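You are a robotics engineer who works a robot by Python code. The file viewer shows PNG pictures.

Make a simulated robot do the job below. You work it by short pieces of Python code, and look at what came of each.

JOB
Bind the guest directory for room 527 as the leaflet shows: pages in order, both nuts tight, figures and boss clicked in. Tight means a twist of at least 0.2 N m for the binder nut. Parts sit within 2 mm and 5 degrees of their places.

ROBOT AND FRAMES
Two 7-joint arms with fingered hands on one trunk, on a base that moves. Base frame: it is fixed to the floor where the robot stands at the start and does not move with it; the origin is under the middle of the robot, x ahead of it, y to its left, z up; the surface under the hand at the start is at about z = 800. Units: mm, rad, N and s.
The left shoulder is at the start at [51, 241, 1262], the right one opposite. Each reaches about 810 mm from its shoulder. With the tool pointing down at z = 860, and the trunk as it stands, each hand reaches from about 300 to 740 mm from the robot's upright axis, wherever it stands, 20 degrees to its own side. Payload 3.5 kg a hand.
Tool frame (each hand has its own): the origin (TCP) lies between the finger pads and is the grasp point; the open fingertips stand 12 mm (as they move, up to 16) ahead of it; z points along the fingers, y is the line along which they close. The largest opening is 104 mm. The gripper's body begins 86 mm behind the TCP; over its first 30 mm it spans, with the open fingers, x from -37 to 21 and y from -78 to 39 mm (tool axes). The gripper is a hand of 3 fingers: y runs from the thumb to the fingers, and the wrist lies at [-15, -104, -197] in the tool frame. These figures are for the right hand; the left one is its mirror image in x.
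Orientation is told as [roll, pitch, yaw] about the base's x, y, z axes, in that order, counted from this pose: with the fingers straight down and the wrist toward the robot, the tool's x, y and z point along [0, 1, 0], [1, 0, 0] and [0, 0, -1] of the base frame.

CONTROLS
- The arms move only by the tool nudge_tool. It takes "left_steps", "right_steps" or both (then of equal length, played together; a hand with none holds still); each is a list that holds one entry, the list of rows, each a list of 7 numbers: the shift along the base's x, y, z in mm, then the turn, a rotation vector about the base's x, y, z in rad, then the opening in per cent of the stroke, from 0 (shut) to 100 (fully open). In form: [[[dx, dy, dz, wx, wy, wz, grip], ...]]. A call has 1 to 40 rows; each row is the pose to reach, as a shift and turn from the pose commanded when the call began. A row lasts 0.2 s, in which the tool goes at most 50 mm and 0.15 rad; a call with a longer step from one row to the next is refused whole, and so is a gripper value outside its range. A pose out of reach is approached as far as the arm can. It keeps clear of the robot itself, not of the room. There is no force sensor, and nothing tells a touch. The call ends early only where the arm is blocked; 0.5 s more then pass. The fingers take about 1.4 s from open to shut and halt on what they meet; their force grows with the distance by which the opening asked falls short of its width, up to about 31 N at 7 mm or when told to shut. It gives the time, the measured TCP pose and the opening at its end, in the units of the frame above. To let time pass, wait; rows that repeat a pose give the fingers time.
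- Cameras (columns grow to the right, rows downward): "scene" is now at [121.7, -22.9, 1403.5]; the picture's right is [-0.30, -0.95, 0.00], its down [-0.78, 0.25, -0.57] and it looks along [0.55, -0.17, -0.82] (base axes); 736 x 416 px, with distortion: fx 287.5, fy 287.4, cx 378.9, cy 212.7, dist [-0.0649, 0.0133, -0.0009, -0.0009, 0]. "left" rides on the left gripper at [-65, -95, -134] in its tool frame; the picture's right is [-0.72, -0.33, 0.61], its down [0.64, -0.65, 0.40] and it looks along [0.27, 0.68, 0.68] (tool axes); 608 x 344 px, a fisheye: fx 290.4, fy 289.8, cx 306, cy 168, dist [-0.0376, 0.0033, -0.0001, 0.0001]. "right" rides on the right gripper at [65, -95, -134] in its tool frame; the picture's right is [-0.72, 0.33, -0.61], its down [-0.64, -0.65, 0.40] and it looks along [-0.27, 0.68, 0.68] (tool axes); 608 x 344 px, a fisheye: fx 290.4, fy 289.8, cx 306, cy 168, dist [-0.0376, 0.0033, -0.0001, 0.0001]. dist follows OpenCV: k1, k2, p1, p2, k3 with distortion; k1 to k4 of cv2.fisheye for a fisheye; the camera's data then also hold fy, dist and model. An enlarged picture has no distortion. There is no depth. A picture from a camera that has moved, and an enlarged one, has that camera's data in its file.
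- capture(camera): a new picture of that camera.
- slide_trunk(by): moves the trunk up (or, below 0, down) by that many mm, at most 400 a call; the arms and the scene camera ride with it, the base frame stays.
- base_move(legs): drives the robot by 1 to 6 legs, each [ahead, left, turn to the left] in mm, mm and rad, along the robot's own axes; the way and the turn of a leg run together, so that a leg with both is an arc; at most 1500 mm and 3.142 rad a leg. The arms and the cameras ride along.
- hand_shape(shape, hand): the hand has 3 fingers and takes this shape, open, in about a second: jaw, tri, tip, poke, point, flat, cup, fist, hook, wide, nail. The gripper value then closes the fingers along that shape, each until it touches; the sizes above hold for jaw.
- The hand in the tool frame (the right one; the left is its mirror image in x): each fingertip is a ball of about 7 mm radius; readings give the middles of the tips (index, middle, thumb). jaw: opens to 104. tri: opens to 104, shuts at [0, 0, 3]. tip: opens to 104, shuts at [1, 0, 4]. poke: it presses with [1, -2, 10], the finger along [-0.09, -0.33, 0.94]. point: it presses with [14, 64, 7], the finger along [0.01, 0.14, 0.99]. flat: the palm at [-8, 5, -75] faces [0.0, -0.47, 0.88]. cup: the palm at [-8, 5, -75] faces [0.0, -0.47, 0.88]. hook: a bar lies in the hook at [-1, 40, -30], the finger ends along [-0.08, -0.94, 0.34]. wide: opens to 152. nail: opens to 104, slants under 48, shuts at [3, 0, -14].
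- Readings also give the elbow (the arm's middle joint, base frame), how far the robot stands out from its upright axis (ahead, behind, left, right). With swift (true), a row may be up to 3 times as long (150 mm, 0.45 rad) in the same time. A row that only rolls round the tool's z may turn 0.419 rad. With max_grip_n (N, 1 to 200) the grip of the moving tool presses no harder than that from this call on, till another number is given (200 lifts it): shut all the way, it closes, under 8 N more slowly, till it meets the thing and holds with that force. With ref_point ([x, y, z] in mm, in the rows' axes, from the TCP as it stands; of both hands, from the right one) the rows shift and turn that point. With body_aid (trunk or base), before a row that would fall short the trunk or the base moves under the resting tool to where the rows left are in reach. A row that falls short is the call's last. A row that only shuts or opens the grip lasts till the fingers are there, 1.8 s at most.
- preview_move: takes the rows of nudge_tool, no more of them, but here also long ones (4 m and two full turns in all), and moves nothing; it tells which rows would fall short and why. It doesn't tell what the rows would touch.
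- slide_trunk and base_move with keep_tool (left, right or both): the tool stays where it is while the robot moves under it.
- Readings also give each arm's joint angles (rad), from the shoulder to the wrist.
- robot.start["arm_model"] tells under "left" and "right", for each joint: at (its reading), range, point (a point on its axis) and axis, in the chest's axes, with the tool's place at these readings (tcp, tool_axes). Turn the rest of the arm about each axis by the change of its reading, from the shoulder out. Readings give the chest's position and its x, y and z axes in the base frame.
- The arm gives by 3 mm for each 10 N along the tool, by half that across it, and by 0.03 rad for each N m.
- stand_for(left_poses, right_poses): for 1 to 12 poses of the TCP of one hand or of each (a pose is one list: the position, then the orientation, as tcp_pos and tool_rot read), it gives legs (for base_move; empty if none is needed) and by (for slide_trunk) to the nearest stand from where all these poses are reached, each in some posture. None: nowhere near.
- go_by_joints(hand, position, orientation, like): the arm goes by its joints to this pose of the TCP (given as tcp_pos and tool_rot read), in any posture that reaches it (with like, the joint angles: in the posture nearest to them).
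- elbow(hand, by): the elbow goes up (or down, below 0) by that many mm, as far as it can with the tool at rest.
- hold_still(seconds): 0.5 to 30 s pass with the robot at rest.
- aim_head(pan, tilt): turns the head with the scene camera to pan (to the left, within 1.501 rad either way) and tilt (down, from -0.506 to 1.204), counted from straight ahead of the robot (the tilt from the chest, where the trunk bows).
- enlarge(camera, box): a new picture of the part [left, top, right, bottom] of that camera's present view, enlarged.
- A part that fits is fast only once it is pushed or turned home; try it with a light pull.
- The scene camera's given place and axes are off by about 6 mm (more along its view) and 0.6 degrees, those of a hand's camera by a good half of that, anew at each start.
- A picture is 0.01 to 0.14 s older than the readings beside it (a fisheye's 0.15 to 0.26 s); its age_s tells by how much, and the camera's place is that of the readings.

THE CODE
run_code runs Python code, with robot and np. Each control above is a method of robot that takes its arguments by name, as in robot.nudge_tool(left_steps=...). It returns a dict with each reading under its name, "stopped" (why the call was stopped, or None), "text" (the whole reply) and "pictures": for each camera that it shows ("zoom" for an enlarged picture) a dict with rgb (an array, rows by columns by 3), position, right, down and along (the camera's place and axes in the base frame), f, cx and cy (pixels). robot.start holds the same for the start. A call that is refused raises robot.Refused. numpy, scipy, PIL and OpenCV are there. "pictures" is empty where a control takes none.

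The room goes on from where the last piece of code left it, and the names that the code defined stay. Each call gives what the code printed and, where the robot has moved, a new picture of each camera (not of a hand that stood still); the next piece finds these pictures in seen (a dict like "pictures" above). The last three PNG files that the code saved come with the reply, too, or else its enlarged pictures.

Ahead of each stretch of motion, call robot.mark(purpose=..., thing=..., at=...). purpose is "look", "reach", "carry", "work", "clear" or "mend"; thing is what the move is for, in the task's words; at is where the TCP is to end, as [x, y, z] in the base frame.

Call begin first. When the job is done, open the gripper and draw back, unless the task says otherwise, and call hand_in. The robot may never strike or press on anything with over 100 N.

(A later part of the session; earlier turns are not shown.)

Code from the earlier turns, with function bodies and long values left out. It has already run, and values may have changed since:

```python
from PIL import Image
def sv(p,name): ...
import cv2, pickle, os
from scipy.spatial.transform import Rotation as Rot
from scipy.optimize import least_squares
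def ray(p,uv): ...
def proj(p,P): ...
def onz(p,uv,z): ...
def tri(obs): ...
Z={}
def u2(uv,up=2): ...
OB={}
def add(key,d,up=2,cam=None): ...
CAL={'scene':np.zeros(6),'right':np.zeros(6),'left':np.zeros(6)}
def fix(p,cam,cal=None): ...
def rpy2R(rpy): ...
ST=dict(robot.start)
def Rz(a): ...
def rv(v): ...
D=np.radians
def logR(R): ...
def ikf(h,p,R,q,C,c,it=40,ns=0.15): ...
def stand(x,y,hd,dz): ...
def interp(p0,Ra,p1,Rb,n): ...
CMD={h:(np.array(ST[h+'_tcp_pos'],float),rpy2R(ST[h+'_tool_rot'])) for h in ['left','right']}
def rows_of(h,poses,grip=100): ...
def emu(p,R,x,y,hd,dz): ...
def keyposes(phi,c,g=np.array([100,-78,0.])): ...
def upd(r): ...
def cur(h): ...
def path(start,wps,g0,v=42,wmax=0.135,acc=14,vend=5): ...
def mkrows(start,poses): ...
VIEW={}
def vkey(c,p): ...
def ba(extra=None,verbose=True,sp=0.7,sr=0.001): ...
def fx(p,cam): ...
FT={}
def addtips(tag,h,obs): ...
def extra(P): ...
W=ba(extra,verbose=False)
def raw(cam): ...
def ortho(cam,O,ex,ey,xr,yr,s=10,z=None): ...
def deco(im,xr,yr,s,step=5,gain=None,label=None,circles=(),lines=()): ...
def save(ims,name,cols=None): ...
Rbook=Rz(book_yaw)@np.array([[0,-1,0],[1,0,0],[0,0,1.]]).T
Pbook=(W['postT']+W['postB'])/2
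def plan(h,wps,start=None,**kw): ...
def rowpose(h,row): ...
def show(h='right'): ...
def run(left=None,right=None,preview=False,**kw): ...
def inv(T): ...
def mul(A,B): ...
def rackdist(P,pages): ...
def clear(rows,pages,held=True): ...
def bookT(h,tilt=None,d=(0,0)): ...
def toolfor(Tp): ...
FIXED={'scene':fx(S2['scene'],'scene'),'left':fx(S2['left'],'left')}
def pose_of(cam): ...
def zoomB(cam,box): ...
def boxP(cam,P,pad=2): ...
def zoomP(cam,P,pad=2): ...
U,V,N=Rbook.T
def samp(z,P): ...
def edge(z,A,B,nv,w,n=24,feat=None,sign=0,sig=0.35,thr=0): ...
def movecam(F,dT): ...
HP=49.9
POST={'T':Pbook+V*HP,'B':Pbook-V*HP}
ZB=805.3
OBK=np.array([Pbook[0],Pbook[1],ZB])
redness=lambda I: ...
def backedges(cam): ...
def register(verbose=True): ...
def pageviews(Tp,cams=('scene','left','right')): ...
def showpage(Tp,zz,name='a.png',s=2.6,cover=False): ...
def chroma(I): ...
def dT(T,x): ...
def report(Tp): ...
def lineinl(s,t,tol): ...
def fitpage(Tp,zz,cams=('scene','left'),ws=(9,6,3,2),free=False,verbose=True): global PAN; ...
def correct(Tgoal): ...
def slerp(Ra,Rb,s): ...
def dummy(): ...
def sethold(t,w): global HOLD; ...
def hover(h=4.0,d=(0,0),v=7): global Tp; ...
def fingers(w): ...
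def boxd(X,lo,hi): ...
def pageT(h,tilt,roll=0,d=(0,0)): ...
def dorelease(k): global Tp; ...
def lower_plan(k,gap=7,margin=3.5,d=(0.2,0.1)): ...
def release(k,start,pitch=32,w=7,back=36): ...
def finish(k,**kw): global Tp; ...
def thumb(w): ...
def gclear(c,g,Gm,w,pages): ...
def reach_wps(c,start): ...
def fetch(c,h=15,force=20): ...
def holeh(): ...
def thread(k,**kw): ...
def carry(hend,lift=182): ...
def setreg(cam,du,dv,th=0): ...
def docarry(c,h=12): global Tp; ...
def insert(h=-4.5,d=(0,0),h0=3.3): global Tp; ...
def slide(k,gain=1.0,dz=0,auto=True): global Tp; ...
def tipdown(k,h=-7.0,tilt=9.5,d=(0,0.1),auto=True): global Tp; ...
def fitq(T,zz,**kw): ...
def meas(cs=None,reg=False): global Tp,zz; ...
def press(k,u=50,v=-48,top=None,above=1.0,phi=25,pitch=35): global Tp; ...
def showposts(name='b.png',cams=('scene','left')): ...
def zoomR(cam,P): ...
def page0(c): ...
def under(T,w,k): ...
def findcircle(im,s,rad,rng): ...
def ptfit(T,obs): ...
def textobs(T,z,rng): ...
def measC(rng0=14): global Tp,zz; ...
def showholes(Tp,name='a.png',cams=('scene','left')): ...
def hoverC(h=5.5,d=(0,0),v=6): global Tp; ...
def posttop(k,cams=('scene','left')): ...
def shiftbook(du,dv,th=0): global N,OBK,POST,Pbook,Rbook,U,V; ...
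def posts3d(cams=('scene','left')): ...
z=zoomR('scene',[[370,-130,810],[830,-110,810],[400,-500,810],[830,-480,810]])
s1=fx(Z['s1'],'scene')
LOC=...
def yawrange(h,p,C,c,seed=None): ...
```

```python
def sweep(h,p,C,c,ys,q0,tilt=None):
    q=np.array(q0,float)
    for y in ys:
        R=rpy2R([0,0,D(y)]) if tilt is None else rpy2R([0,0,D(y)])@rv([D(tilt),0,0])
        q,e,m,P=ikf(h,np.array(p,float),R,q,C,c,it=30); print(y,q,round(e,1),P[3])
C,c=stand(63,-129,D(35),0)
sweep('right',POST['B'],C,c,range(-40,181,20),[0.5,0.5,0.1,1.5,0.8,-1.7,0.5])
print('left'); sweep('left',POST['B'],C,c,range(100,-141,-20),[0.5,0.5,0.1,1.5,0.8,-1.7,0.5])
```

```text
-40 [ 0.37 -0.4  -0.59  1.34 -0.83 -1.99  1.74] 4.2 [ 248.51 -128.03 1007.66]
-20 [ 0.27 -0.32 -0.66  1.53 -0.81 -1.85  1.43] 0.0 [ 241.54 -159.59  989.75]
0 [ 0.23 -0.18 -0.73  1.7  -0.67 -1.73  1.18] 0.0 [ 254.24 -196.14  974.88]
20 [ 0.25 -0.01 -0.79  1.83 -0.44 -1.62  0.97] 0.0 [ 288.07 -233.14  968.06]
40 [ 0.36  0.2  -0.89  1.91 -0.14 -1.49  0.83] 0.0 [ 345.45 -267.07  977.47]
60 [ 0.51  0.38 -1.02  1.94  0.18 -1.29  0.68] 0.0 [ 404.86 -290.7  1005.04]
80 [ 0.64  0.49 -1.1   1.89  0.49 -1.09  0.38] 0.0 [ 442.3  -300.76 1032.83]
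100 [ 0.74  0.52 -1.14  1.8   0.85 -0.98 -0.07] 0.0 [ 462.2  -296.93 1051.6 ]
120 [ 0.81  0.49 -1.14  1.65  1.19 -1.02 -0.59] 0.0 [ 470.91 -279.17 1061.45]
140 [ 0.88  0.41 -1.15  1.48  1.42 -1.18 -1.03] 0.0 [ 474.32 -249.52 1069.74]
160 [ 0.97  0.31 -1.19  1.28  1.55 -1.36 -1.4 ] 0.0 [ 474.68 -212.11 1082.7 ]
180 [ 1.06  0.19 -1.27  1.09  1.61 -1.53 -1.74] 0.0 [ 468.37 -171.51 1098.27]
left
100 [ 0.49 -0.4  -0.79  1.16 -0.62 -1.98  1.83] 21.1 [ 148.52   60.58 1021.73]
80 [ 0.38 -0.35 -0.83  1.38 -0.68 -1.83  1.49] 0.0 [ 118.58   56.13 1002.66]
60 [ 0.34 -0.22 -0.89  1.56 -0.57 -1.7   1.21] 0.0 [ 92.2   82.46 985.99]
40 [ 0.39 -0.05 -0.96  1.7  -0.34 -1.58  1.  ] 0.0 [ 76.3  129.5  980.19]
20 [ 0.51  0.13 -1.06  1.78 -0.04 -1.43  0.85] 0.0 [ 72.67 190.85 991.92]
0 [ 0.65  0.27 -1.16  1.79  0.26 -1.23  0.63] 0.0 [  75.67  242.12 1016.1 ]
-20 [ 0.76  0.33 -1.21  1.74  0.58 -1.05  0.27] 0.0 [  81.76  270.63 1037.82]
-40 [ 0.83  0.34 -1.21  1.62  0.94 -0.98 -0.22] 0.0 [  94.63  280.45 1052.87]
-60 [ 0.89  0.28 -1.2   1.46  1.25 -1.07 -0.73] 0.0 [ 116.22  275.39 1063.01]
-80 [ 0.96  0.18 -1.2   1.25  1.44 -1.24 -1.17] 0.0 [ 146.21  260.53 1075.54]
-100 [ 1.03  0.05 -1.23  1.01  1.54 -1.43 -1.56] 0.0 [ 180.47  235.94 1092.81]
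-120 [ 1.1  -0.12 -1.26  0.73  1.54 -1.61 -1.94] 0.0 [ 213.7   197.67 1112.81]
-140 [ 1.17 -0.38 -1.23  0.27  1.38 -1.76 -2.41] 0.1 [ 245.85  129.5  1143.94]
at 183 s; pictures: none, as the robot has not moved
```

```python
def mkrows(start,poses):
    out=[]; prev=np.zeros(3)
    for p,R,g in poses:
        w=Rot.from_matrix(R@start[1].T).as_rotvec(); a=np.linalg.norm(w)
        if a>1e-6:
            c=[w*(1+2*np.pi*k/a) for k in(0,-1,1)]; w=min(c,key=lambda x:np.linalg.norm(x-prev))
        prev=w; out.append([float(x) for x in list(p-start[0])+list(w)+[np.clip(g,0,100)]])
    return out
for h in ['left','right']:
    q=np.array(ST[h+'_joint angles'])
    for hd in (17,23,29,35):
        C,c=stand(63,-129,D(hd),0); q,e,m,P=ikf(h,*CMD[h],q,C,c); print(h,hd,q,round(e,1),round(m,2),P[3])
# reference views for re-registering both cameras afterwards
zc={c:zoomP(c,[OBK+Rbook@[a,b,28] for a in(-20,130) for b in(-105,0,105)]) for c in('scene','left')}
ZC=Pbook[2]-16.4; OC=np.array([Pbook[0],Pbook[1],ZC])
save([deco(ortho(c,OC+[0,0,4],U,V,(-20,130),(-105,105),5,zc[c]),(-20,130),(-105,105),5,10,gain=1.6) for c in zc],'a.png')
```

```text
left 17 [ 0.86  0.98 -0.84  1.87  1.15 -1.07  0.06] 0.0 0.65 [ 111.87  389.46 1142.93]
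left 23 [ 1.01  0.83 -0.98  1.75  1.16 -1.07  0.02] 0.0 0.76 [ 108.84  378.98 1142.18]
left 29 [ 1.09  0.67 -1.05  1.63  1.17 -1.09 -0.05] 0.0 0.89 [ 105.28  363.01 1139.27]
left 35 [ 1.15  0.5  -1.09  1.49  1.19 -1.1  -0.13] 0.0 0.9 [ 101.9   343.69 1138.99]
right 17 [ 0.41  0.26 -0.53  1.87  0.64 -1.69  2.57] 0.0 0.31 [ 316.17 -367.34  990.21]
right 23 [ 0.29  0.27 -0.37  1.97  0.59 -1.74  2.54] 0.0 0.27 [ 311.88 -358.74  979.72]
right 29 [ 0.17  0.29 -0.23  2.06  0.58 -1.77  2.54] 0.0 0.24 [ 310.96 -355.09  974.39]
right 35 [ 0.05  0.3  -0.08  2.15  0.58 -1.77  2.53] 0.0 0.23 [ 310.21 -353.3   972.39]
at 183 s; pictures: a.png
```

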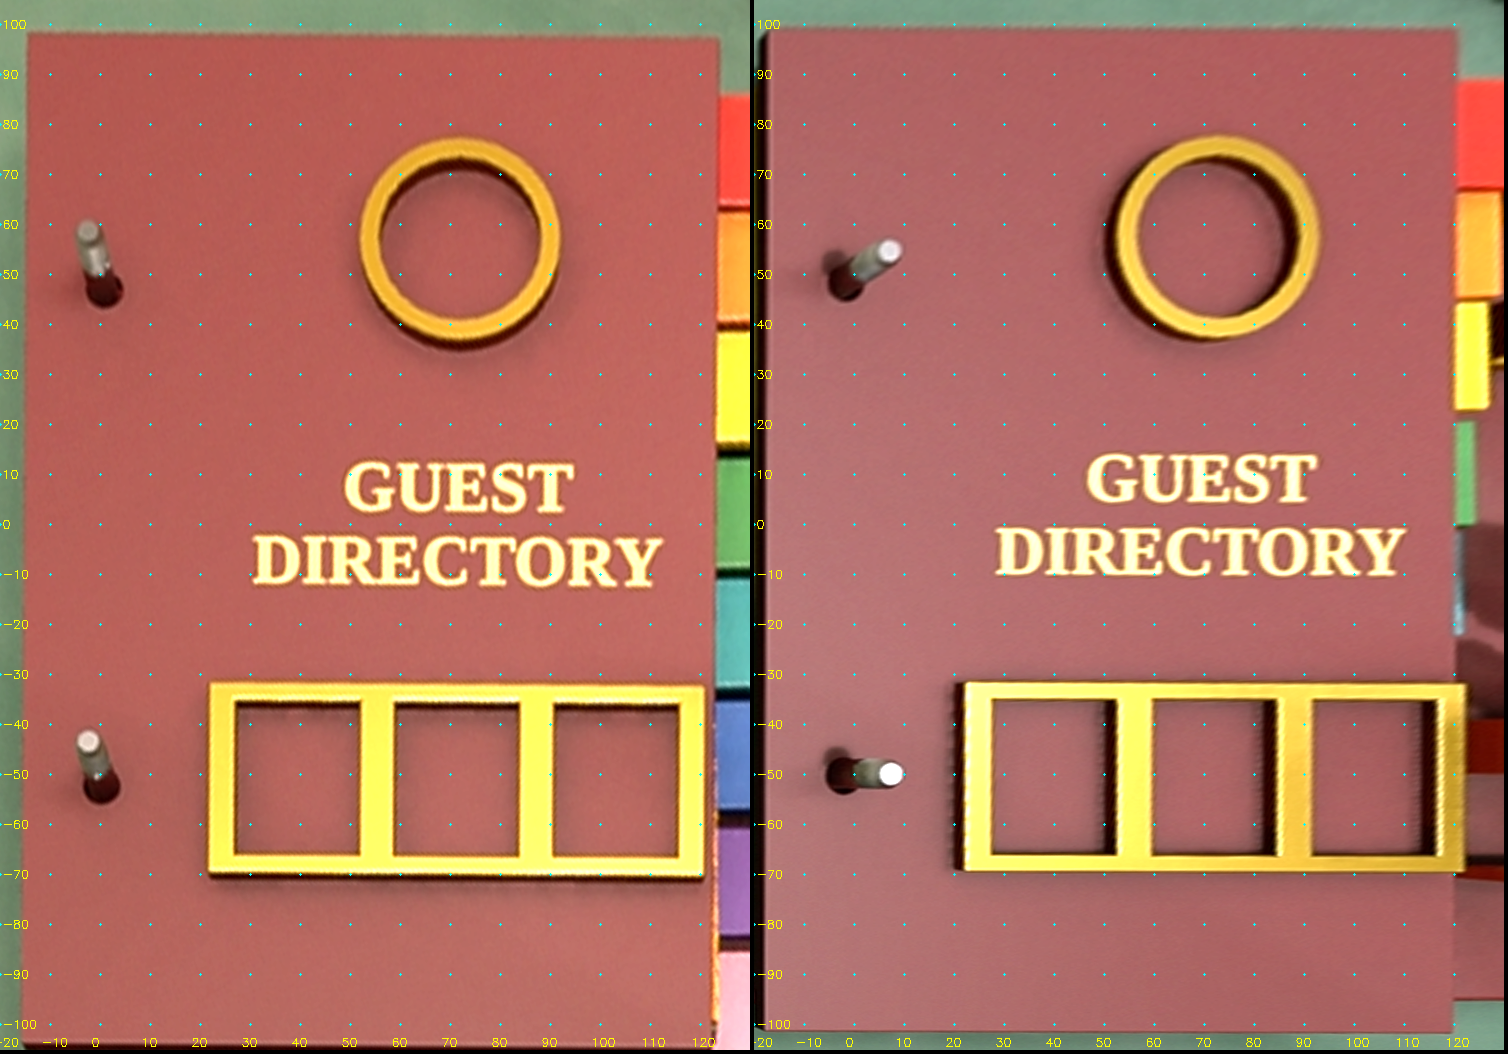

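```python
robot.mark(purpose='reach',thing='a stand that reaches the binding bar and the small parts',at=list(map(float,CMD['right'][0])))
r=upd(robot.base_move(legs=[[0,0,D(23.5)]],keep_tool='both')); print(r['text']); show('left'); show('right')
```

```text
time: 186.6
left_tcp_pos: [473.0, 252.9, 975.2]
left_tool_rot: [0.002, 0.003, -0.349]
left_grip_width: 103.6
left_shape: jaw
left_fingertips: [[-6.4, 57.9, 2.6], [11.1, 58.9, 3.6], [0.0, -59.3, 1.5]]
left_joint angles: [0.963, 0.363, -0.752, 1.473, 0.986, -1.3, -0.251]
left_elbow: [112.1, 306.5, 1093.5]
right_tcp_pos: [498.1, -50.8, 888.4]
right_tool_rot: [0.0, 1.013, -1.573]
right_grip_width: 21.0
right_shape: jaw
right_fingertips: [[6.3, 16.9, 4.3], [-11.0, 17.6, 3.9], [-0.9, -18.2, 2.4]]
right_joint angles: [0.293, 0.826, -0.588, 2.129, 0.867, -1.368, 2.976]
right_elbow: [415.9, -430.9, 1057.3]
trunk travel left (down, up): [-358.0, 396.0]
robot x, y, heading: [62.6, -130.2, 0.604]
stands out: [614.0, 240.0, 406.0, 528.0]
chest position: [87.7, -109.7, 1264.2]
chest axes: [[0.8206, 0.5651, -0.0855], [-0.5672, 0.8236, 0.0001], [0.0704, 0.0484, 0.9963]]
head pan, tilt: [-0.307, 0.96]
left t 186.6 tcp [473.  252.9 975.2] err [ 3.  -2.1  0.2] mrad [3. 2. 1.] w 103.6 q [ 0.96  0.36 -0.75  1.47  0.99 -1.3  -0.25] elb [112.1, 306.5, 1093.5] chestz 1264.2 stop None
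right t 186.6 tcp [498.1 -50.8 888.4] err [-0.04 -1.13  0.4 ] mrad [ 1. -0.  2.] w 21.0 q [ 0.29  0.83 -0.59  2.13  0.87 -1.37  2.98] elb [415.9, -430.9, 1057.3] chestz 1264.2 stop None
at 187 s; pictures: scene
```

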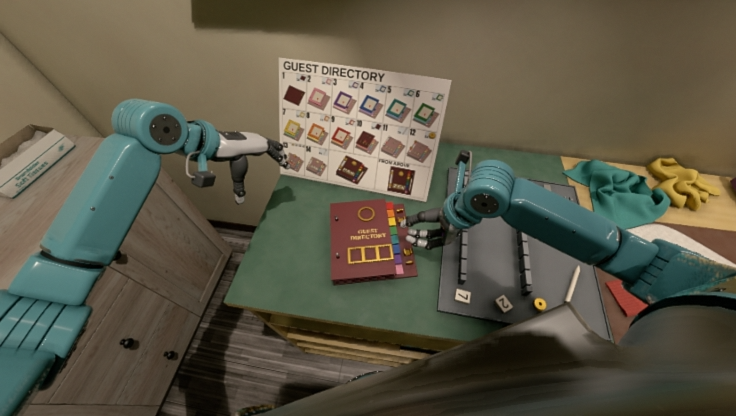

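```python
PATCH=[(50,0,0,18),(92,0,0,18),(72,57,4.6,24),(36,-51,4.2,22),(71,-51,4.6,22),(102,-51,5,20),(-13,99,-0.1,7),(119,99,1,7)]
TPL={c:[cv2.cvtColor(ortho(c,OC+Rbook@[a,b,h],U,V,(-e,e),(-e,e),6,zc[c]),cv2.COLOR_RGB2GRAY).astype(np.float32) for a,b,h,e in PATCH] for c in zc}
def matchpatches(cam,z,rng,ref=None):
    obs=[]
    for (a,b,h,e),t in zip(PATCH,TPL[ref or cam]):
        P=np.array([Pbook[0],Pbook[1],ZC])+Rbook@[a,b,h]; im=cv2.cvtColor(ortho(cam,P,U,V,(-e-rng,e+rng),(-e-rng,e+rng),6,z),cv2.COLOR_RGB2GRAY).astype(np.float32)
        r=cv2.matchTemplate(im,t,cv2.TM_CCOEFF_NORMED); y,x=np.unravel_index(r.argmax(),r.shape)
        if r.max()<0.72 or not(0<x<r.shape[1]-1 and 0<y<r.shape[0]-1): continue
        dx=0.5*(r[y,x-1]-r[y,x+1])/(r[y,x-1]-2*r[y,x]+r[y,x+1]); dy=0.5*(r[y-1,x]-r[y+1,x])/(r[y-1,x]-2*r[y,x]+r[y+1,x])
        obs.append((P,P+U*((x+dx)/6-rng)-V*((y+dy)/6-rng),1.0 if e>10 else 0.5))
    return obs
def rereg(cam,fresh=False,rngs=(7,2),posts='TB',verbose=True):
    if fresh: FIXED[cam]=fx(robot.capture(camera=cam)['pictures'][cam],cam)
    for rng in rngs:
        z=zoomP(cam,[OBK+Rbook@[a,b,28] for a in(-20,130) for b in(-105,0,105)]); obs=matchpatches(cam,z,rng)
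        if rng<=3:
            for k in posts: (a,b),=posttop(k,(cam,)); obs.append((POST[k],POST[k]+U*a+V*b,2.0))
        F=FIXED[cam]; uv=proj(F,[o[1] for o in obs]); P=np.array([o[0] for o in obs]); w=np.array([o[2] for o in obs])
        def f(x):
            o,d=ray(fix(F,cam,{cam:x}),uv); return np.r_[(np.cross(P-o,d)*w[:,None]).ravel()/0.1,x[:3]/3,x[3:]/0.003]
        s=least_squares(f,np.zeros(6),x_scale=[1,1,1,.002,.002,.002],loss='soft_l1'); FIXED[cam]=fix(F,cam,{cam:s.x})
        if verbose: print(cam,len(obs),'shift',np.mean([(o[1]-o[0])@Rbook for o in obs],0)[:2],'corr',s.x[:3],s.x[3:]*1000,'res',np.linalg.norm(s.fun[:-6].reshape(-1,3),axis=1)*0.1/w)
rereg('scene',fresh=True); rereg('left'); showposts('a.png'); posts3d()
```

```text
scene 8 shift [-2.27  1.47] corr [ 1.06  1.1  -2.9 ] [0.29 2.22 1.32] res [0.05 0.1  0.02 0.02 0.03 0.03 0.08 0.13]
scene 10 shift [-0.05 -0.07] corr [ 0.67 -0.69 -0.14] [-0.99 -0.83  1.52] res [0.07 0.1  0.04 0.11 0.06 0.04 0.14 0.1  0.02 0.02]
left 8 shift [-0.29 -0.23] corr [ 0.23 -0.44  0.47] [ 0.25 -0.49  0.68] res [0.01 0.   0.01 0.   0.   0.01 0.03 0.02]
left 10 shift [-0.03  0.01] corr [ 0.51 -0.52 -0.42] [-0.59 -2.1   1.52] res [0.05 0.02 0.09 0.02 0.03 0.08 0.17 0.13 0.12 0.06]
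T [(np.float64(0.02), np.float64(-0.02)), (np.float64(-0.12), np.float64(-0.02))] [-0.    0.07 -0.17] [0.03, 0.03]
B [(np.float64(-0.02), np.float64(-0.08)), (np.float64(0.08), np.float64(0.02))] [ 0.02 -0.03  0.02] [0.07, 0.07]
at 187 s; pictures: a.png
```

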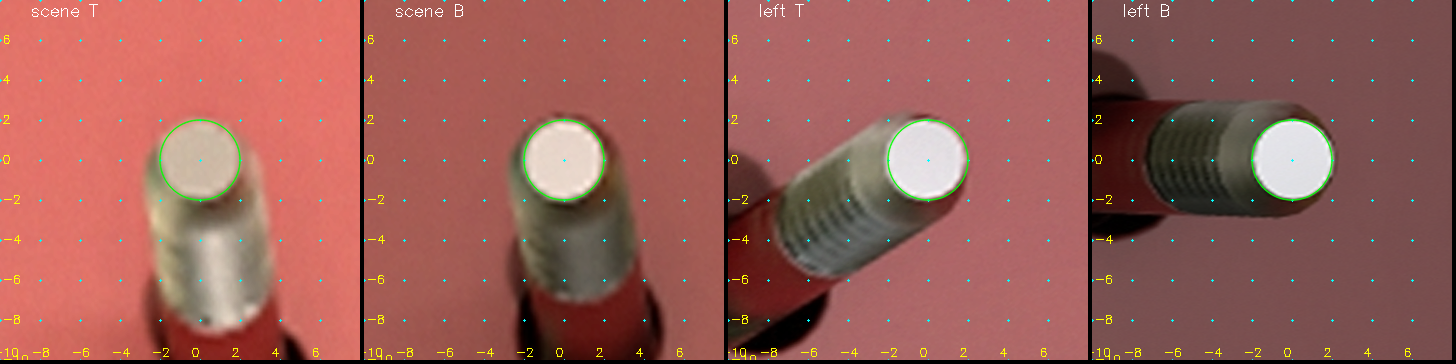

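```python
CMD['left']=(np.array([472.7,252.8,974.6]),rpy2R([0.001,0.001,-0.35]))
def down(yaw): return rpy2R([0,0,D(yaw)])
barC=np.array([713.2,-387.8,822.]); p,R=CMD['right']; Rb=down(-84.3)
rr=plan('right',[dict(p=[560,-170,925],R=slerp(R,Rb,0.45),r=70,g=26),dict(p=barC+[-15,12,85],R=Rb,r=35,g=31),dict(p=barC+[0,0,42],R=Rb,g=31)])
if run(right=rr,preview=True):
    robot.mark(purpose='reach',thing='binding bar',at=list(map(float,barC))); run(right=rr); print(ST['right_fingertips'])
    P=[barC+np.array([a,b,0]) for a in(-80,80) for b in(-40,40)]
    zr=zoomR('right',P); zsn=zoomR('scene',P); sv(zr,'a.png'); sv(zsn,'b.png')
```

```text
13 rows; every row is in reach
right t 189.5 tcp [ 713.5 -389.1  863.8] err [ 0.3 -1.3 -0.2] mrad [-0.  3.  4.] w 33.2 q [ 0.61  1.04 -0.7   1.34  0.62 -1.76  2.19] elb [469.4, -446.3, 1129.1] chestz 1264.2 stop None
[[6.1, 22.7, 4.0], [-11.1, 22.2, 3.4], [-0.7, -24.1, 3.6]]
at 190 s; pictures: scene, right, a.png, b.png
```

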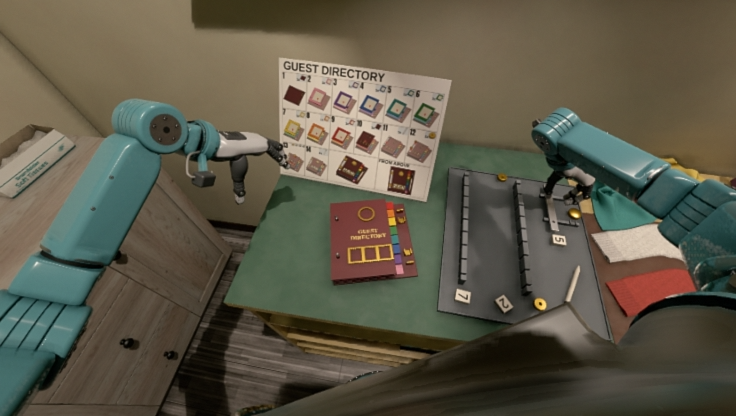

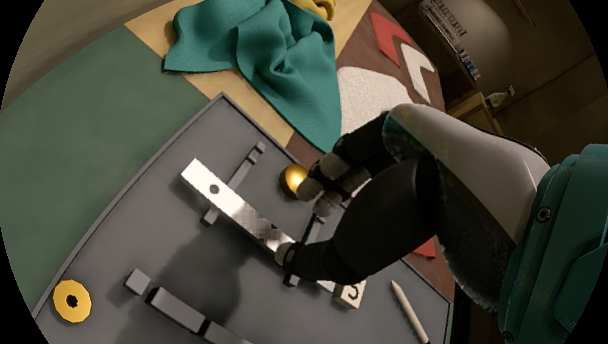

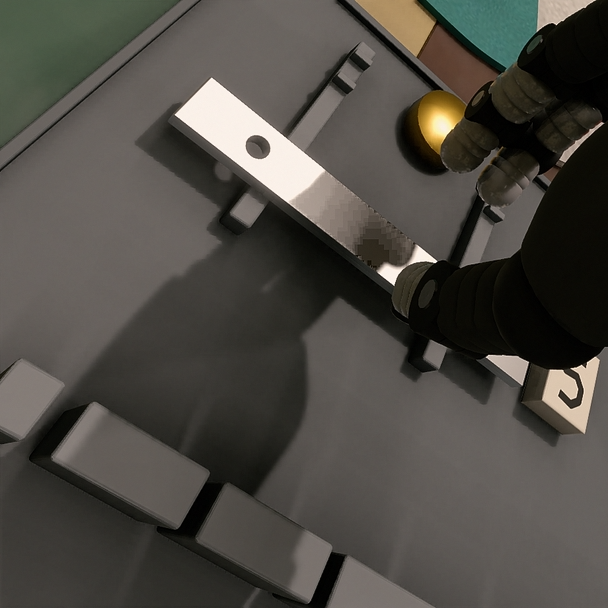

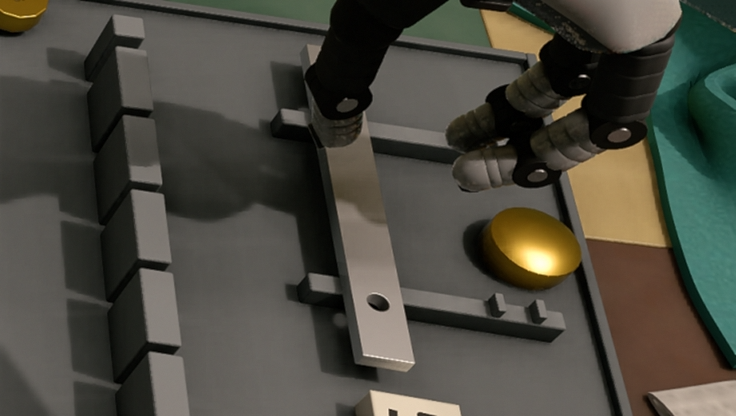

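```python
def zk(key,cam,P,up=2):
    z=zoomR(cam,P); F=raw(cam); z0=dict(z)
    for k in ['position','right','down','along']: z0[k]=F[k]
    Z[key]=z0; im=Image.fromarray(z['rgb']); im.resize((im.width*up,im.height*up),Image.LANCZOS).save(key+'.png'); return z
zk('r3','right',[barC+np.array([a,b,0]) for a in(-125,80) for b in(-70,20)]+[[800,-255,815]])
zk('s3','scene',[barC+np.array([a,b,0]) for a in(-125,80) for b in(-80,20)]+[[800,-255,815]]);
```

```text
at 190 s; pictures: r3.png, s3.png
```

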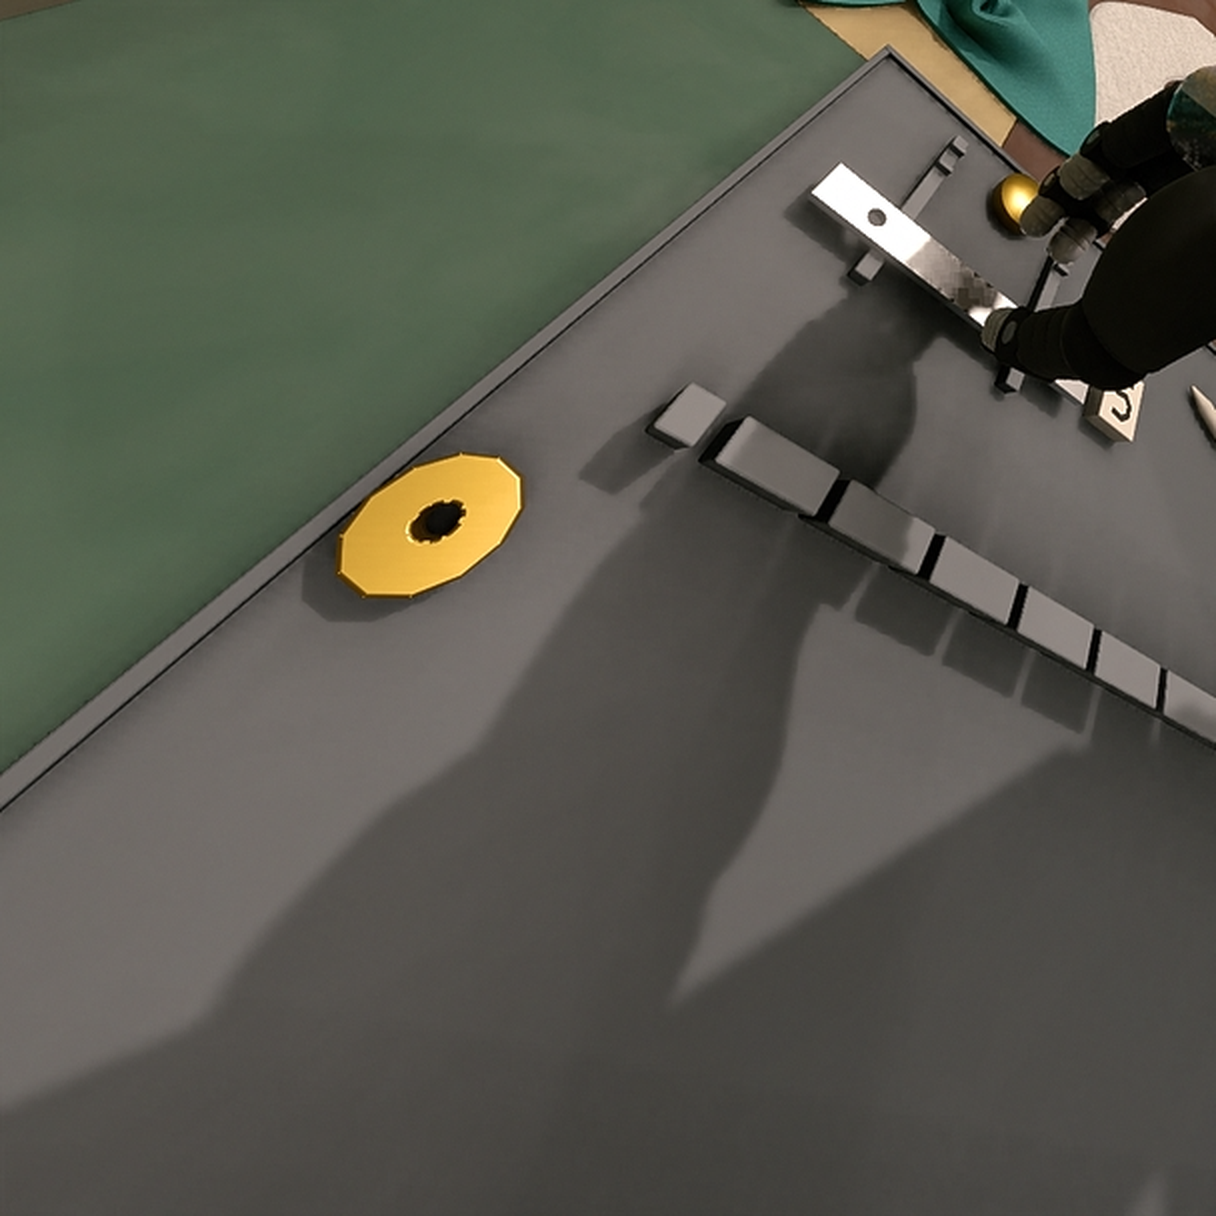

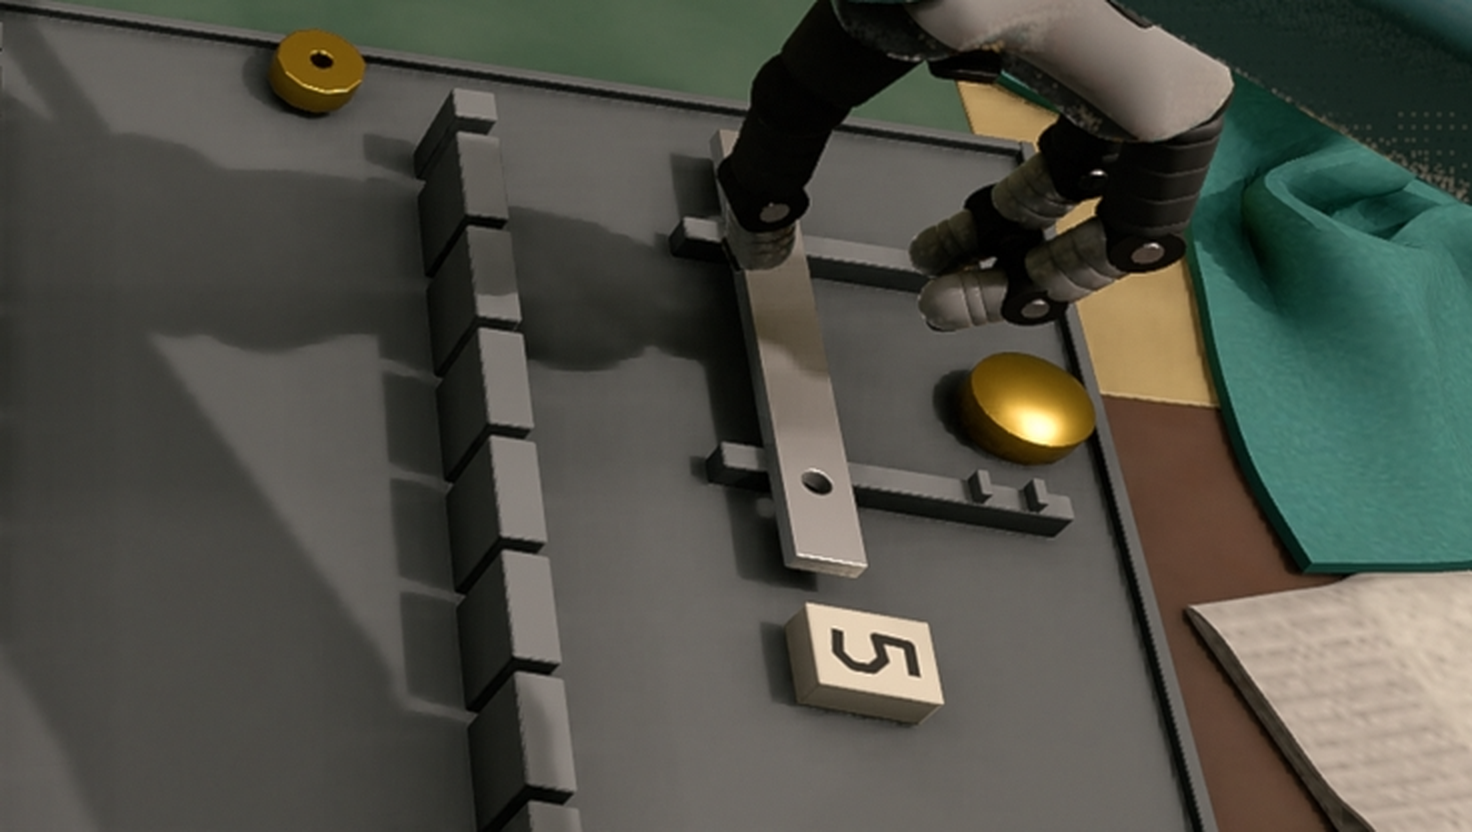

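```python
s3,r3=fx(Z['s3'],'scene'),fx(Z['r3'],'right'); p,R=cur('right')
print('tips',[p+R@np.array(t) for t in ST['right_fingertips']])
for k,a,b in [('idx',(936,255),(1041,215)),('mid',(945,302),(1069,241)),('nut2',(321,59),(437,521)),('barFL',(721,131),(810,192)),('barNL',(797,556),(1084,402)),('trayFR',(1030,143),(888,44)),('t5 near-left',(817,686),(1133,438)),('t5 far-left',(806,603),(1096,414)),('rail post',(456,89),(655,425))]:
    print(k,*tri([(s3,u2(a)),(r3,u2(b))]))
for zz_ in (820,822,824):
    print(zz_,'scene: holeN',onz(s3,u2([(817,481),(797,556),(866,564),(721,131)]),zz_).ravel(),'right: holeF',onz(r3,u2([(877,216),(810,192),(841,163),(1084,402)]),zz_).ravel())
print('floor',tri([(s3,u2((709,484))),(r3,u2((1000,392)))]))
```

```text
tips [array([ 721.91, -411.05,  859.78]), array([ 704.75, -412.33,  860.43]), array([ 710.3, -365.2,  860.2])]
idx [ 723.   -411.07  856.25] [3.38, 3.38]
mid [ 706.88 -411.99  856.33] [3.42, 3.42]
nut2 [ 788.53 -262.87  814.07] [1.8, 1.8]
barFL [ 791.09 -375.17  817.06] [0.95, 0.95]
barNL [ 643.22 -389.06  816.5 ] [1.51, 1.51]
trayFR [ 823.76 -468.51  806.9 ] [1.18, 1.18]
t5 near-left [ 606.7  -394.41  812.8 ] [2.19, 2.19]
t5 far-left [ 631.49 -391.8   812.64] [0.89, 0.89]
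rail post [ 770.7  -295.33  831.03] [1.25, 1.25]
820 scene: holeN [ 666.   -391.97  820.    639.77 -385.53  820.    642.29 -402.59  820.    787.52 -372.64  820.  ] right: holeF [ 767.64 -386.22  820.    790.86 -374.71  820.    791.9  -392.46  820.    645.34 -388.7   820.  ]
822 scene: holeN [ 664.31 -390.9   822.    638.18 -384.49  822.    640.68 -401.49  822.    785.42 -371.63  822.  ] right: holeF [ 767.7  -385.04  822.    790.65 -373.66  822.    791.68 -391.21  822.    646.82 -387.49  822.  ]
824 scene: holeN [ 662.63 -389.84  824.    636.58 -383.44  824.    639.08 -400.39  824.    783.32 -370.63  824.  ] right: holeF [ 767.76 -383.86  824.    790.44 -372.62  824.    791.47 -389.96  824.    648.3  -386.29  824.  ]
floor (array([ 674.37, -375.36,  799.1 ]), [0.69, 0.69])
at 190 s; pictures: none, as the robot has not moved
```

```python
add('s3',dict(nut2=(321,59),barFL=(721,131),barNL=(797,556),trayFR=(1030,143),barN=(817,481),t5c=(817,686),t5d=(806,603),t5a=(927,620),t5b=(943,703)))
add('r3',dict(nut2=(437,521),barFL=(810,192),barNL=(1084,402),trayFR=(888,44),barF=(877,216),t5c=(1133,438),t5d=(1096,414)))
addtips('f3','right',{0:[('s3',(936,255)),('r3',(1041,215))],1:[('s3',(945,302)),('r3',(1069,241))]})
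CALold={k:v.copy() for k,v in CAL.items()}; VIEWold=dict(VIEW); Wold=dict(W)
W2=ba(extra,verbose=False,sp=1.0,sr=0.0015)
for k in ['nut2','barFL','barNL','barN','barF','t5a','t5b','t5c','t5d','trayFR','f3_0','f3_1','nut1','t7a','t2a','pentip','postT','green_bl']:
    print(k,W2[k],[round(float(np.linalg.norm(np.cross(W2[k]-ray(fx(p_,c),uv)[0],ray(fx(p_,c),uv)[1][0]))),2) for c,p_,uv in OB[k]],FT.get(k,''))
```

```text
scene [ 1.47  1.11 -5.87] [0.07 0.38 0.31]
right [-5.12  1.09 -1.23] [ 0.03  0.13 -0.15]
left [-0.45  0.17  0.23] [ 0.17 -0.29 -0.19]
left [ 360.1  224.1 1107.9] [-0.68  0.43 -0.25] [ 1.19 -0.57 -1.36]
left [ 480.6  -22.3 1341.6] [ 0.61 -0.4   0.27] [-0.76 -0.14  0.9 ]
right [ 288.  -223.5 1200.9] [-1.1   0.04  0.36] [ 1.45  1.17 -1.78]
right [ 386.8 -290.6 1201.4] [ 0.11 -0.55  1.33] [-0.83  0.87 -1.78]
right [ 455.1 -437.6 1095.3] [-0.61 -0.75 -0.3 ] [ 0.19 -2.03  2.1 ]
right [ 768.9 -287.8  996.8] [ 0.77  1.44 -1.52] [-0.74  0.31  1.09]
scene [ 121.7  -22.9 1403.5] [ 0.25 -0.33 -0.22] [-0.33 -0.4  -0.4 ]
scene [ 175.7  -78.  1403.9] [ 0.4  -0.22 -0.04] [0.09 1.04 0.53]
scene [ 185.9 -126.2 1403.6] [ 0.16  0.37 -0.04] [ 0.06 -0.45  0.31]
scene [ 186.7 -127.  1402.8] [-0.71  0.25  0.14] [ 0.24  0.12 -0.18]
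rms 0.6304487423302694
nut2 [ 785.5  -262.32  819.54] [0.43, 0.46] 
barFL [ 788.72 -374.24  820.36] [0.79, 0.45] 
barNL [ 641.18 -388.03  820.04] [0.19, 0.18] 
barN [ 665.64 -393.57  822.05] [0.05, 0.47, 0.1, 0.2, 0.17] 
barF [ 764.98 -384.29  822.78] [0.48, 0.87, 0.42] 
t5a [ 634.76 -422.68  813.96] [0.26, 0.09, 0.57, 0.26] 
t5b [ 605.22 -420.56  820.8 ] [0.78, 0.67, 0.15, 0.02] 
t5c [ 604.7  -392.59  816.73] [0.14, 0.7, 0.33, 1.04] 
t5d [ 629.55 -390.43  816.08] [1.16, 0.47] 
trayFR [ 822.25 -468.98  808.82] [0.92, 0.19, 0.17, 0.16, 0.32] 
f3_0 [ 720.65 -411.85  859.39] [3.09, 0.72] [ 721.91 -411.05  859.78]
f3_1 [ 704.33 -412.77  859.69] [3.25, 0.65] [ 704.75 -412.33  860.43]
nut1 [ 441.   -356.47  819.59] [0.19, 0.3, 0.41, 0.03] 
t7a [ 425.88 -210.36  818.9 ] [0.16, 0.23, 0.55, 0.8, 0.96] 
t2a [ 439.64 -279.27  820.19] [0.38, 0.42, 1.83, 0.82, 0.06] 
pentip [ 562.53 -451.53  812.12] [0.4, 0.42, 0.21] 
postT [508.43 114.11 848.86] [0.29, 0.36, 0.15, 0.53, 0.43, 0.47, 0.58] 
green_bl [ 452.85 -163.34  808.72] [0.44, 0.96, 0.41, 0.35, 0.61, 0.19]
at 190 s; pictures: none, as the robot has not moved
```

```python
W.update({k:W2[k] for k in ['nut2','barN','barF','t5a','t5b','t5c','t5d','nut1','pentip']})
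Rb=down(-84.65); q=np.array([715.2,-389.2,823.0])
rr=plan('right',[dict(p=q+[0,0,16],R=Rb,g=29,r=6),dict(p=q,R=Rb,g=29,v=8)],vend=3); rr+= [rr[-1][:6]+[0]]*2
run(right=rr,max_grip_n=10); print(ST['right_fingertips'])
P=[q+np.array([a,b,c]) for a in(-35,35) for b in(-30,30) for c in (-12,15)]
sv(zoomR('right',P),'a.png'); sv(zoomR('scene',P),'b.png')
```

```text
right t 192.2 tcp [ 715.4 -388.4  822.6] err [ 0.2  0.8 -0.4] mrad [-2.  2. -1.] w 15.8 q [ 0.62  0.97 -0.76  1.2   0.59 -1.65  2.2 ] elb [466.7, -427.1, 1114.9] chestz 1264.3 stop None
[[4.6, 13.0, 3.2], [-10.5, 11.3, 4.4], [0.2, -16.1, 2.3]]
at 192 s; pictures: scene, right, a.png, b.png
```

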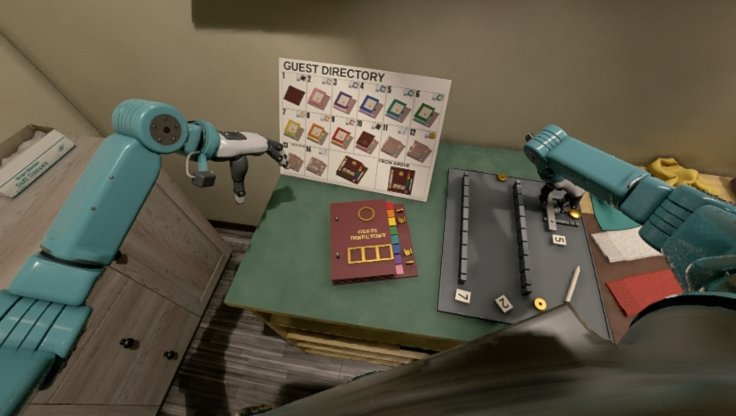

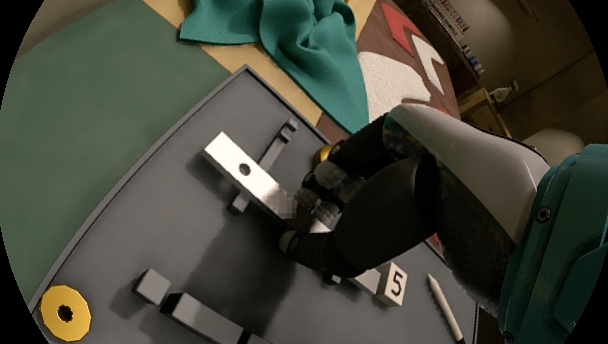

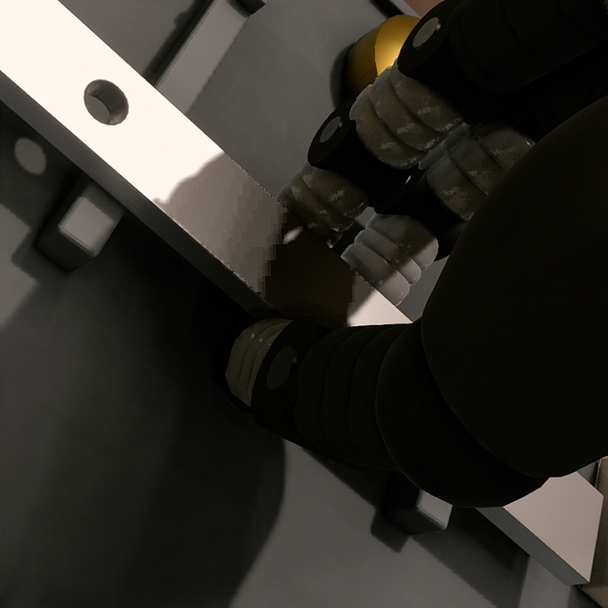

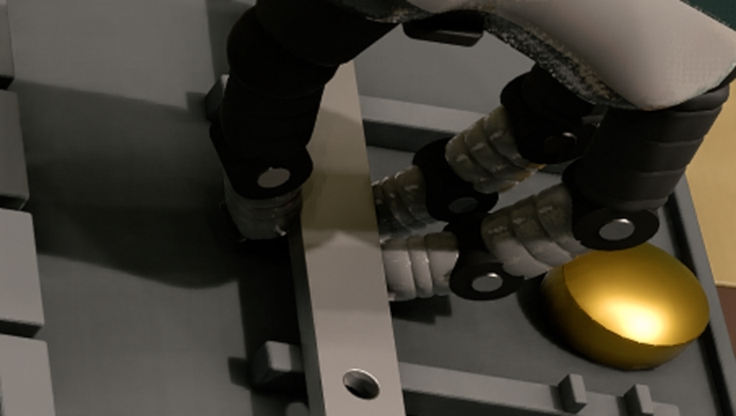

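```python
p,R=CMD['right']; by=np.degrees(np.arctan2(V[1],V[0])); ye=by+90; pe=Pbook+[0,0,14]
ys=np.linspace(-84.65,ye,5)
rr=plan('right',[dict(p=p+[0,0,22],R=R,v=9,r=6),dict(p=p+[-8,4,70],R=down(ys[0]+8),r=25),dict(p=[665,-310,915],R=down(ys[1]),r=100),dict(p=[590,-180,920],R=down(ys[2]),r=100),dict(p=[520,-30,915],R=down(ys[3]),r=100),dict(p=pe+[0,0,36],R=down(ye),r=25),dict(p=pe,R=down(ye),v=12)],vend=2,wmax=0.145)
rr.append(rr[-1])
if len(rr)<=40 and run(right=rr,preview=True):
    robot.mark(purpose='carry',thing='binding bar',at=list(map(float,Pbook+[0,0,-5]))); run(right=rr); print(ST['right_fingertips'])
    O=Pbook+[0,0,12.5]
    save([deco(ortho(c,O,U,V,(-35,35),(-90,90),5),(-35,35),(-90,90),5,10,label=c,circles=[(0,HP,3.7),(0,-HP,3.7)]) for c in('scene','left','right')],'a.png')
print(len(rr))
```

```text
31 rows; every row is in reach
right t 198.8 tcp [465.  102.  860.7] err [ 0.78 -0.37 -1.88] mrad [-1. -0. -3.] w 15.4 q [ 0.98  0.48 -1.26  1.5   1.29 -0.92 -0.52] elb [490.9, -262.4, 1097.4] chestz 1264.5 stop None
[[5.7, 11.7, 2.0], [-10.5, 11.3, 4.4], [0.2, -16.1, 2.3]]
31
at 199 s; pictures: scene, right, a.png
```

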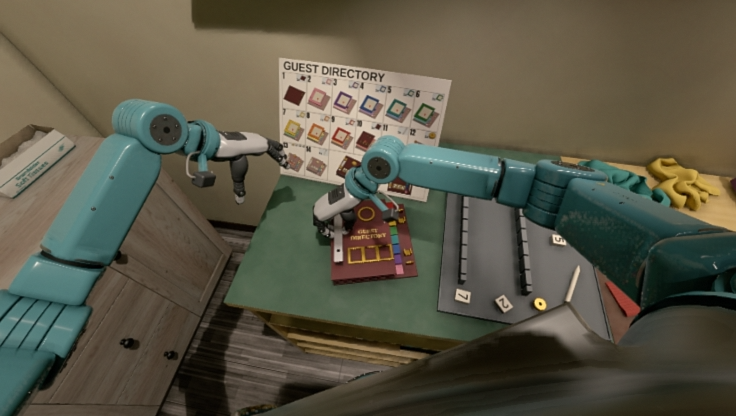

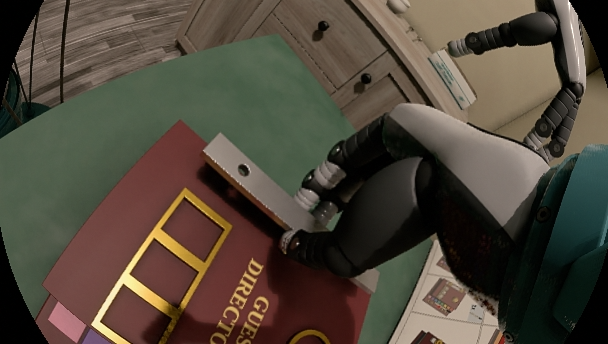

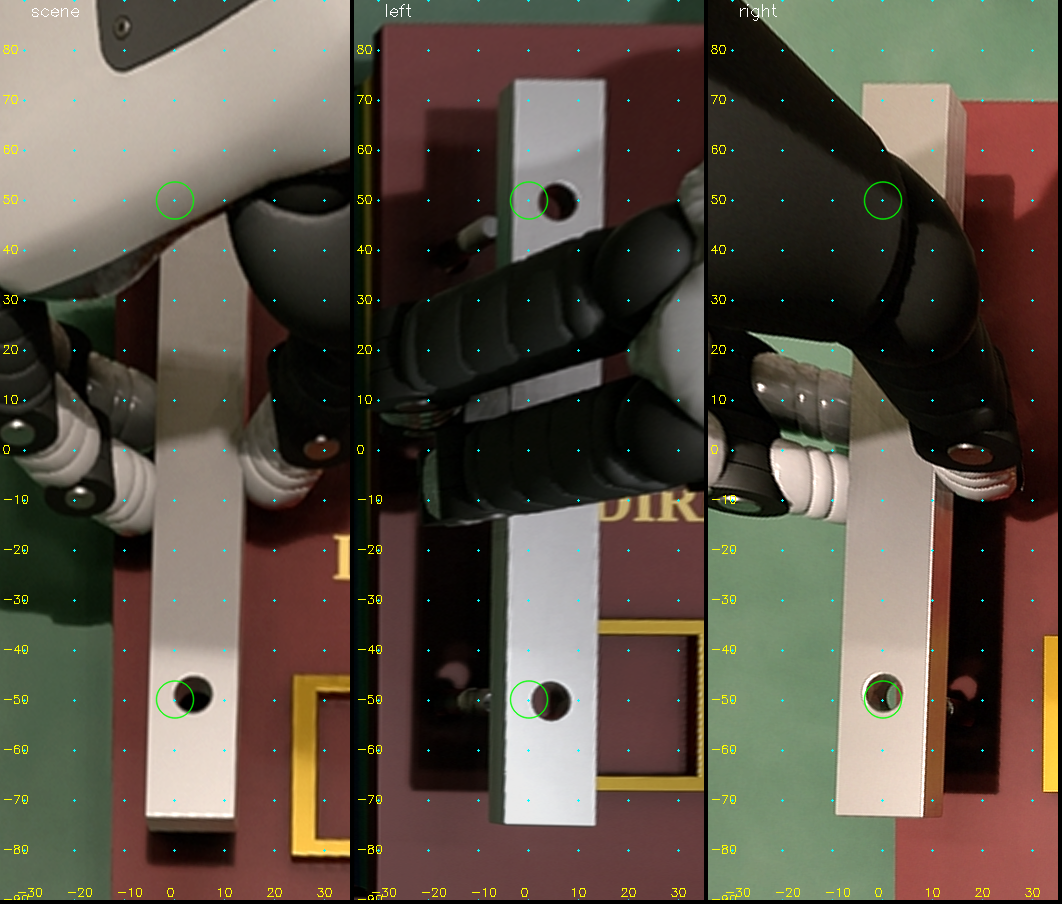

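```python
def regright(verbose=True):
    FIXED['right']=fx(robot.capture(camera='right')['pictures']['right'],'right'); F=FIXED['right']
    for rng in (7,3):
        obs=[]
        for pa,t in zip(PATCH,TPL['left']):
            pass
        z=zoomP('right',[OBK+Rbook@[a,b,28] for a in(15,125) for b in(-75,20)]); obs=matchpatches('right',z,rng,'left')
        if len(obs)<2: print('right: too few',len(obs)); return
        F=FIXED['right']; uv=proj(F,[o[1] for o in obs]); P=np.array([o[0] for o in obs])
        def f(x):
            o,d=ray(fix(F,'right',{'right':x}),uv); return np.r_[np.cross(P-o,d).ravel()/0.25,x[:3]/2,x[3:]/0.002]
        s=least_squares(f,np.zeros(6),x_scale=[1,1,1,.002,.002,.002],loss='soft_l1'); FIXED['right']=fix(F,'right',{'right':s.x})
        if verbose: print('right',len(obs),'shift',np.mean([(o[1]-o[0])@Rbook for o in obs],0)[:2],'corr',s.x[:3],'res',np.linalg.norm(s.fun[:-6].reshape(-1,3),axis=1)*0.25)
Fr0=fx(raw('right'),'right'); uvr=proj(Fr0,[O+U*a+V*b for a,b in [(0.1,-48.6),(-4,73),(13.4,73),(-9.4,-73),(8.4,-73.3)]])
regright()
BW,BL=9.0,74.0
obs=[(FIXED['scene']['position'],O+U*a+V*b,m,0.6) for (a,b),m in [((-5.8,-73.2),(-BW,-BL,2.5)),((11.8,-73.4),(BW,-BL,2.5))]]
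obs+=[(FIXED['left']['position'],O+U*a+V*b,m,0.6) for (a,b),m in [((-5,-74.6),(-BW,-BL,2.5)),((13.4,-75),(BW,-BL,2.5)),((-3,74),(-BW,BL,2.5)),((15.2,74),(BW,BL,2.5))]]
Pr=onz(FIXED['right'],uvr,O[2]); obs+=[(FIXED['right']['position'],P_,m,0.4) for P_,m in zip(Pr,[(0,-HP,2.5),(-BW,BL,2.5),(BW,BL,2.5),(-BW,-BL,2.5),(BW,-BL,2.5)])]
Tp,e=ptfit((Pbook+[0,0,10]+U*4,Rbook),obs); print(e); report(Tp)
def measB(views=(('scene',-1),('left',1),('left',-1)),rng=3,extra=()):
    global Tp
    obs=list(extra); O=Tp[0]+Tp[1][:,2]*2.5; u,v,n=Tp[1].T; ims=[]
    for c,sg in views:
        z=zoomP(c,[O+v*(sg*HP+b)+u*a for a in(-10,10) for b in(-10,10)]); im=ortho(c,O+v*sg*HP,u,v,(-9,9),(-9,9),18,z); x,y=findcircle(im,18,3.75,rng)
        obs.append((z['position'],O+v*(sg*HP+y)+u*x,[0,sg*HP,2.5],1.5)); ims.append(deco(im,(-9,9),(-9,9),18,2,label=c+str(sg),circles=[(x,y,3.75)]))
    T0=Tp; o=np.array([x[0] for x in obs]); d=np.array([x[1]-x[0] for x in obs]); d/=np.linalg.norm(d,axis=1)[:,None]; M=np.array([x[2] for x in obs],float); w=np.array([x[3] for x in obs])
    def f(x):
        T1=dT(T0,x); return np.r_[(np.cross(T1[0]+M@T1[1].T-o,d)*w[:,None]).ravel(),0.15*(x[3:6]@T0[1])[:2]]
    s=least_squares(f,np.zeros(6)); Tp=dT(T0,s.x); report(Tp); save(ims,'a.png')
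measB(extra=obs)
```

```text
right 3 shift [-3.46 -0.04] corr [-0.22  1.03 -5.02] res [0.32 0.07 0.53]
right 3 shift [0.04 0.  ] corr [ 0.01  0.   -0.02] res [0.25 0.05 0.51]
[0.33 0.19 0.6  0.54 0.33 0.45 0.74 1.34 1.31 0.2  0.1 ]
holes (u,v,h of mid-plane over post top): ('T', array([ 6.  , -0.11, 10.31])) ('B', array([ 3.69, -0.08, 11.55])) tilt 1.37 roll -0.71
holes (u,v,h of mid-plane over post top): ('T', array([ 5.89, -0.15,  9.95])) ('B', array([ 3.67, -0.11, 11.35])) tilt 1.37 roll -0.8
at 199 s; pictures: a.png
```

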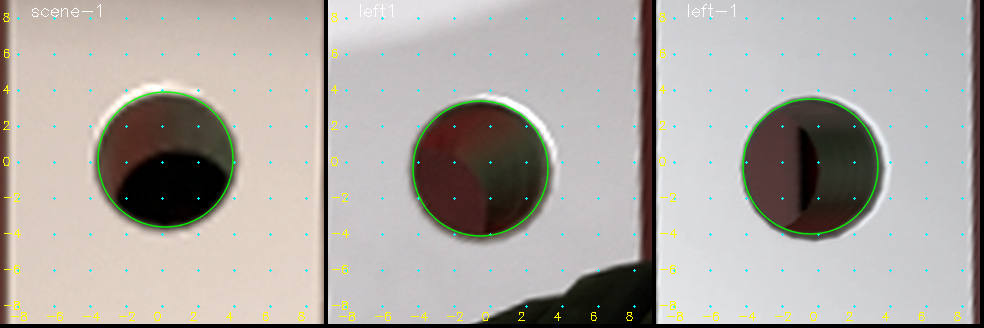

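```python
Tg=(Pbook+[0,0,4.0],Rbook@rv([0,-D(1),0])); T=correct(Tg); rr=plan('right',[dict(p=T[0],R=T[1],v=4)],vend=1.2,acc=3); rr.append(rr[-1])
run(right=rr); Tp=Tg; measB()
```

```text
right t 199.7 tcp [461.5 106.9 856.3] err [-0.85  0.16  0.34] mrad [-3.  1. -1.] w 15.3 q [ 0.99  0.46 -1.28  1.48  1.3  -0.89 -0.56] elb [491.6, -261.5, 1091.6] chestz 1264.2 stop None
holes (u,v,h of mid-plane over post top): ('T', array([ 1.87, -1.01,  5.85])) ('B', array([-0.86, -0.97,  5.63])) tilt 1.0 roll 0.12
at 200 s; pictures: scene, right, a.png
```

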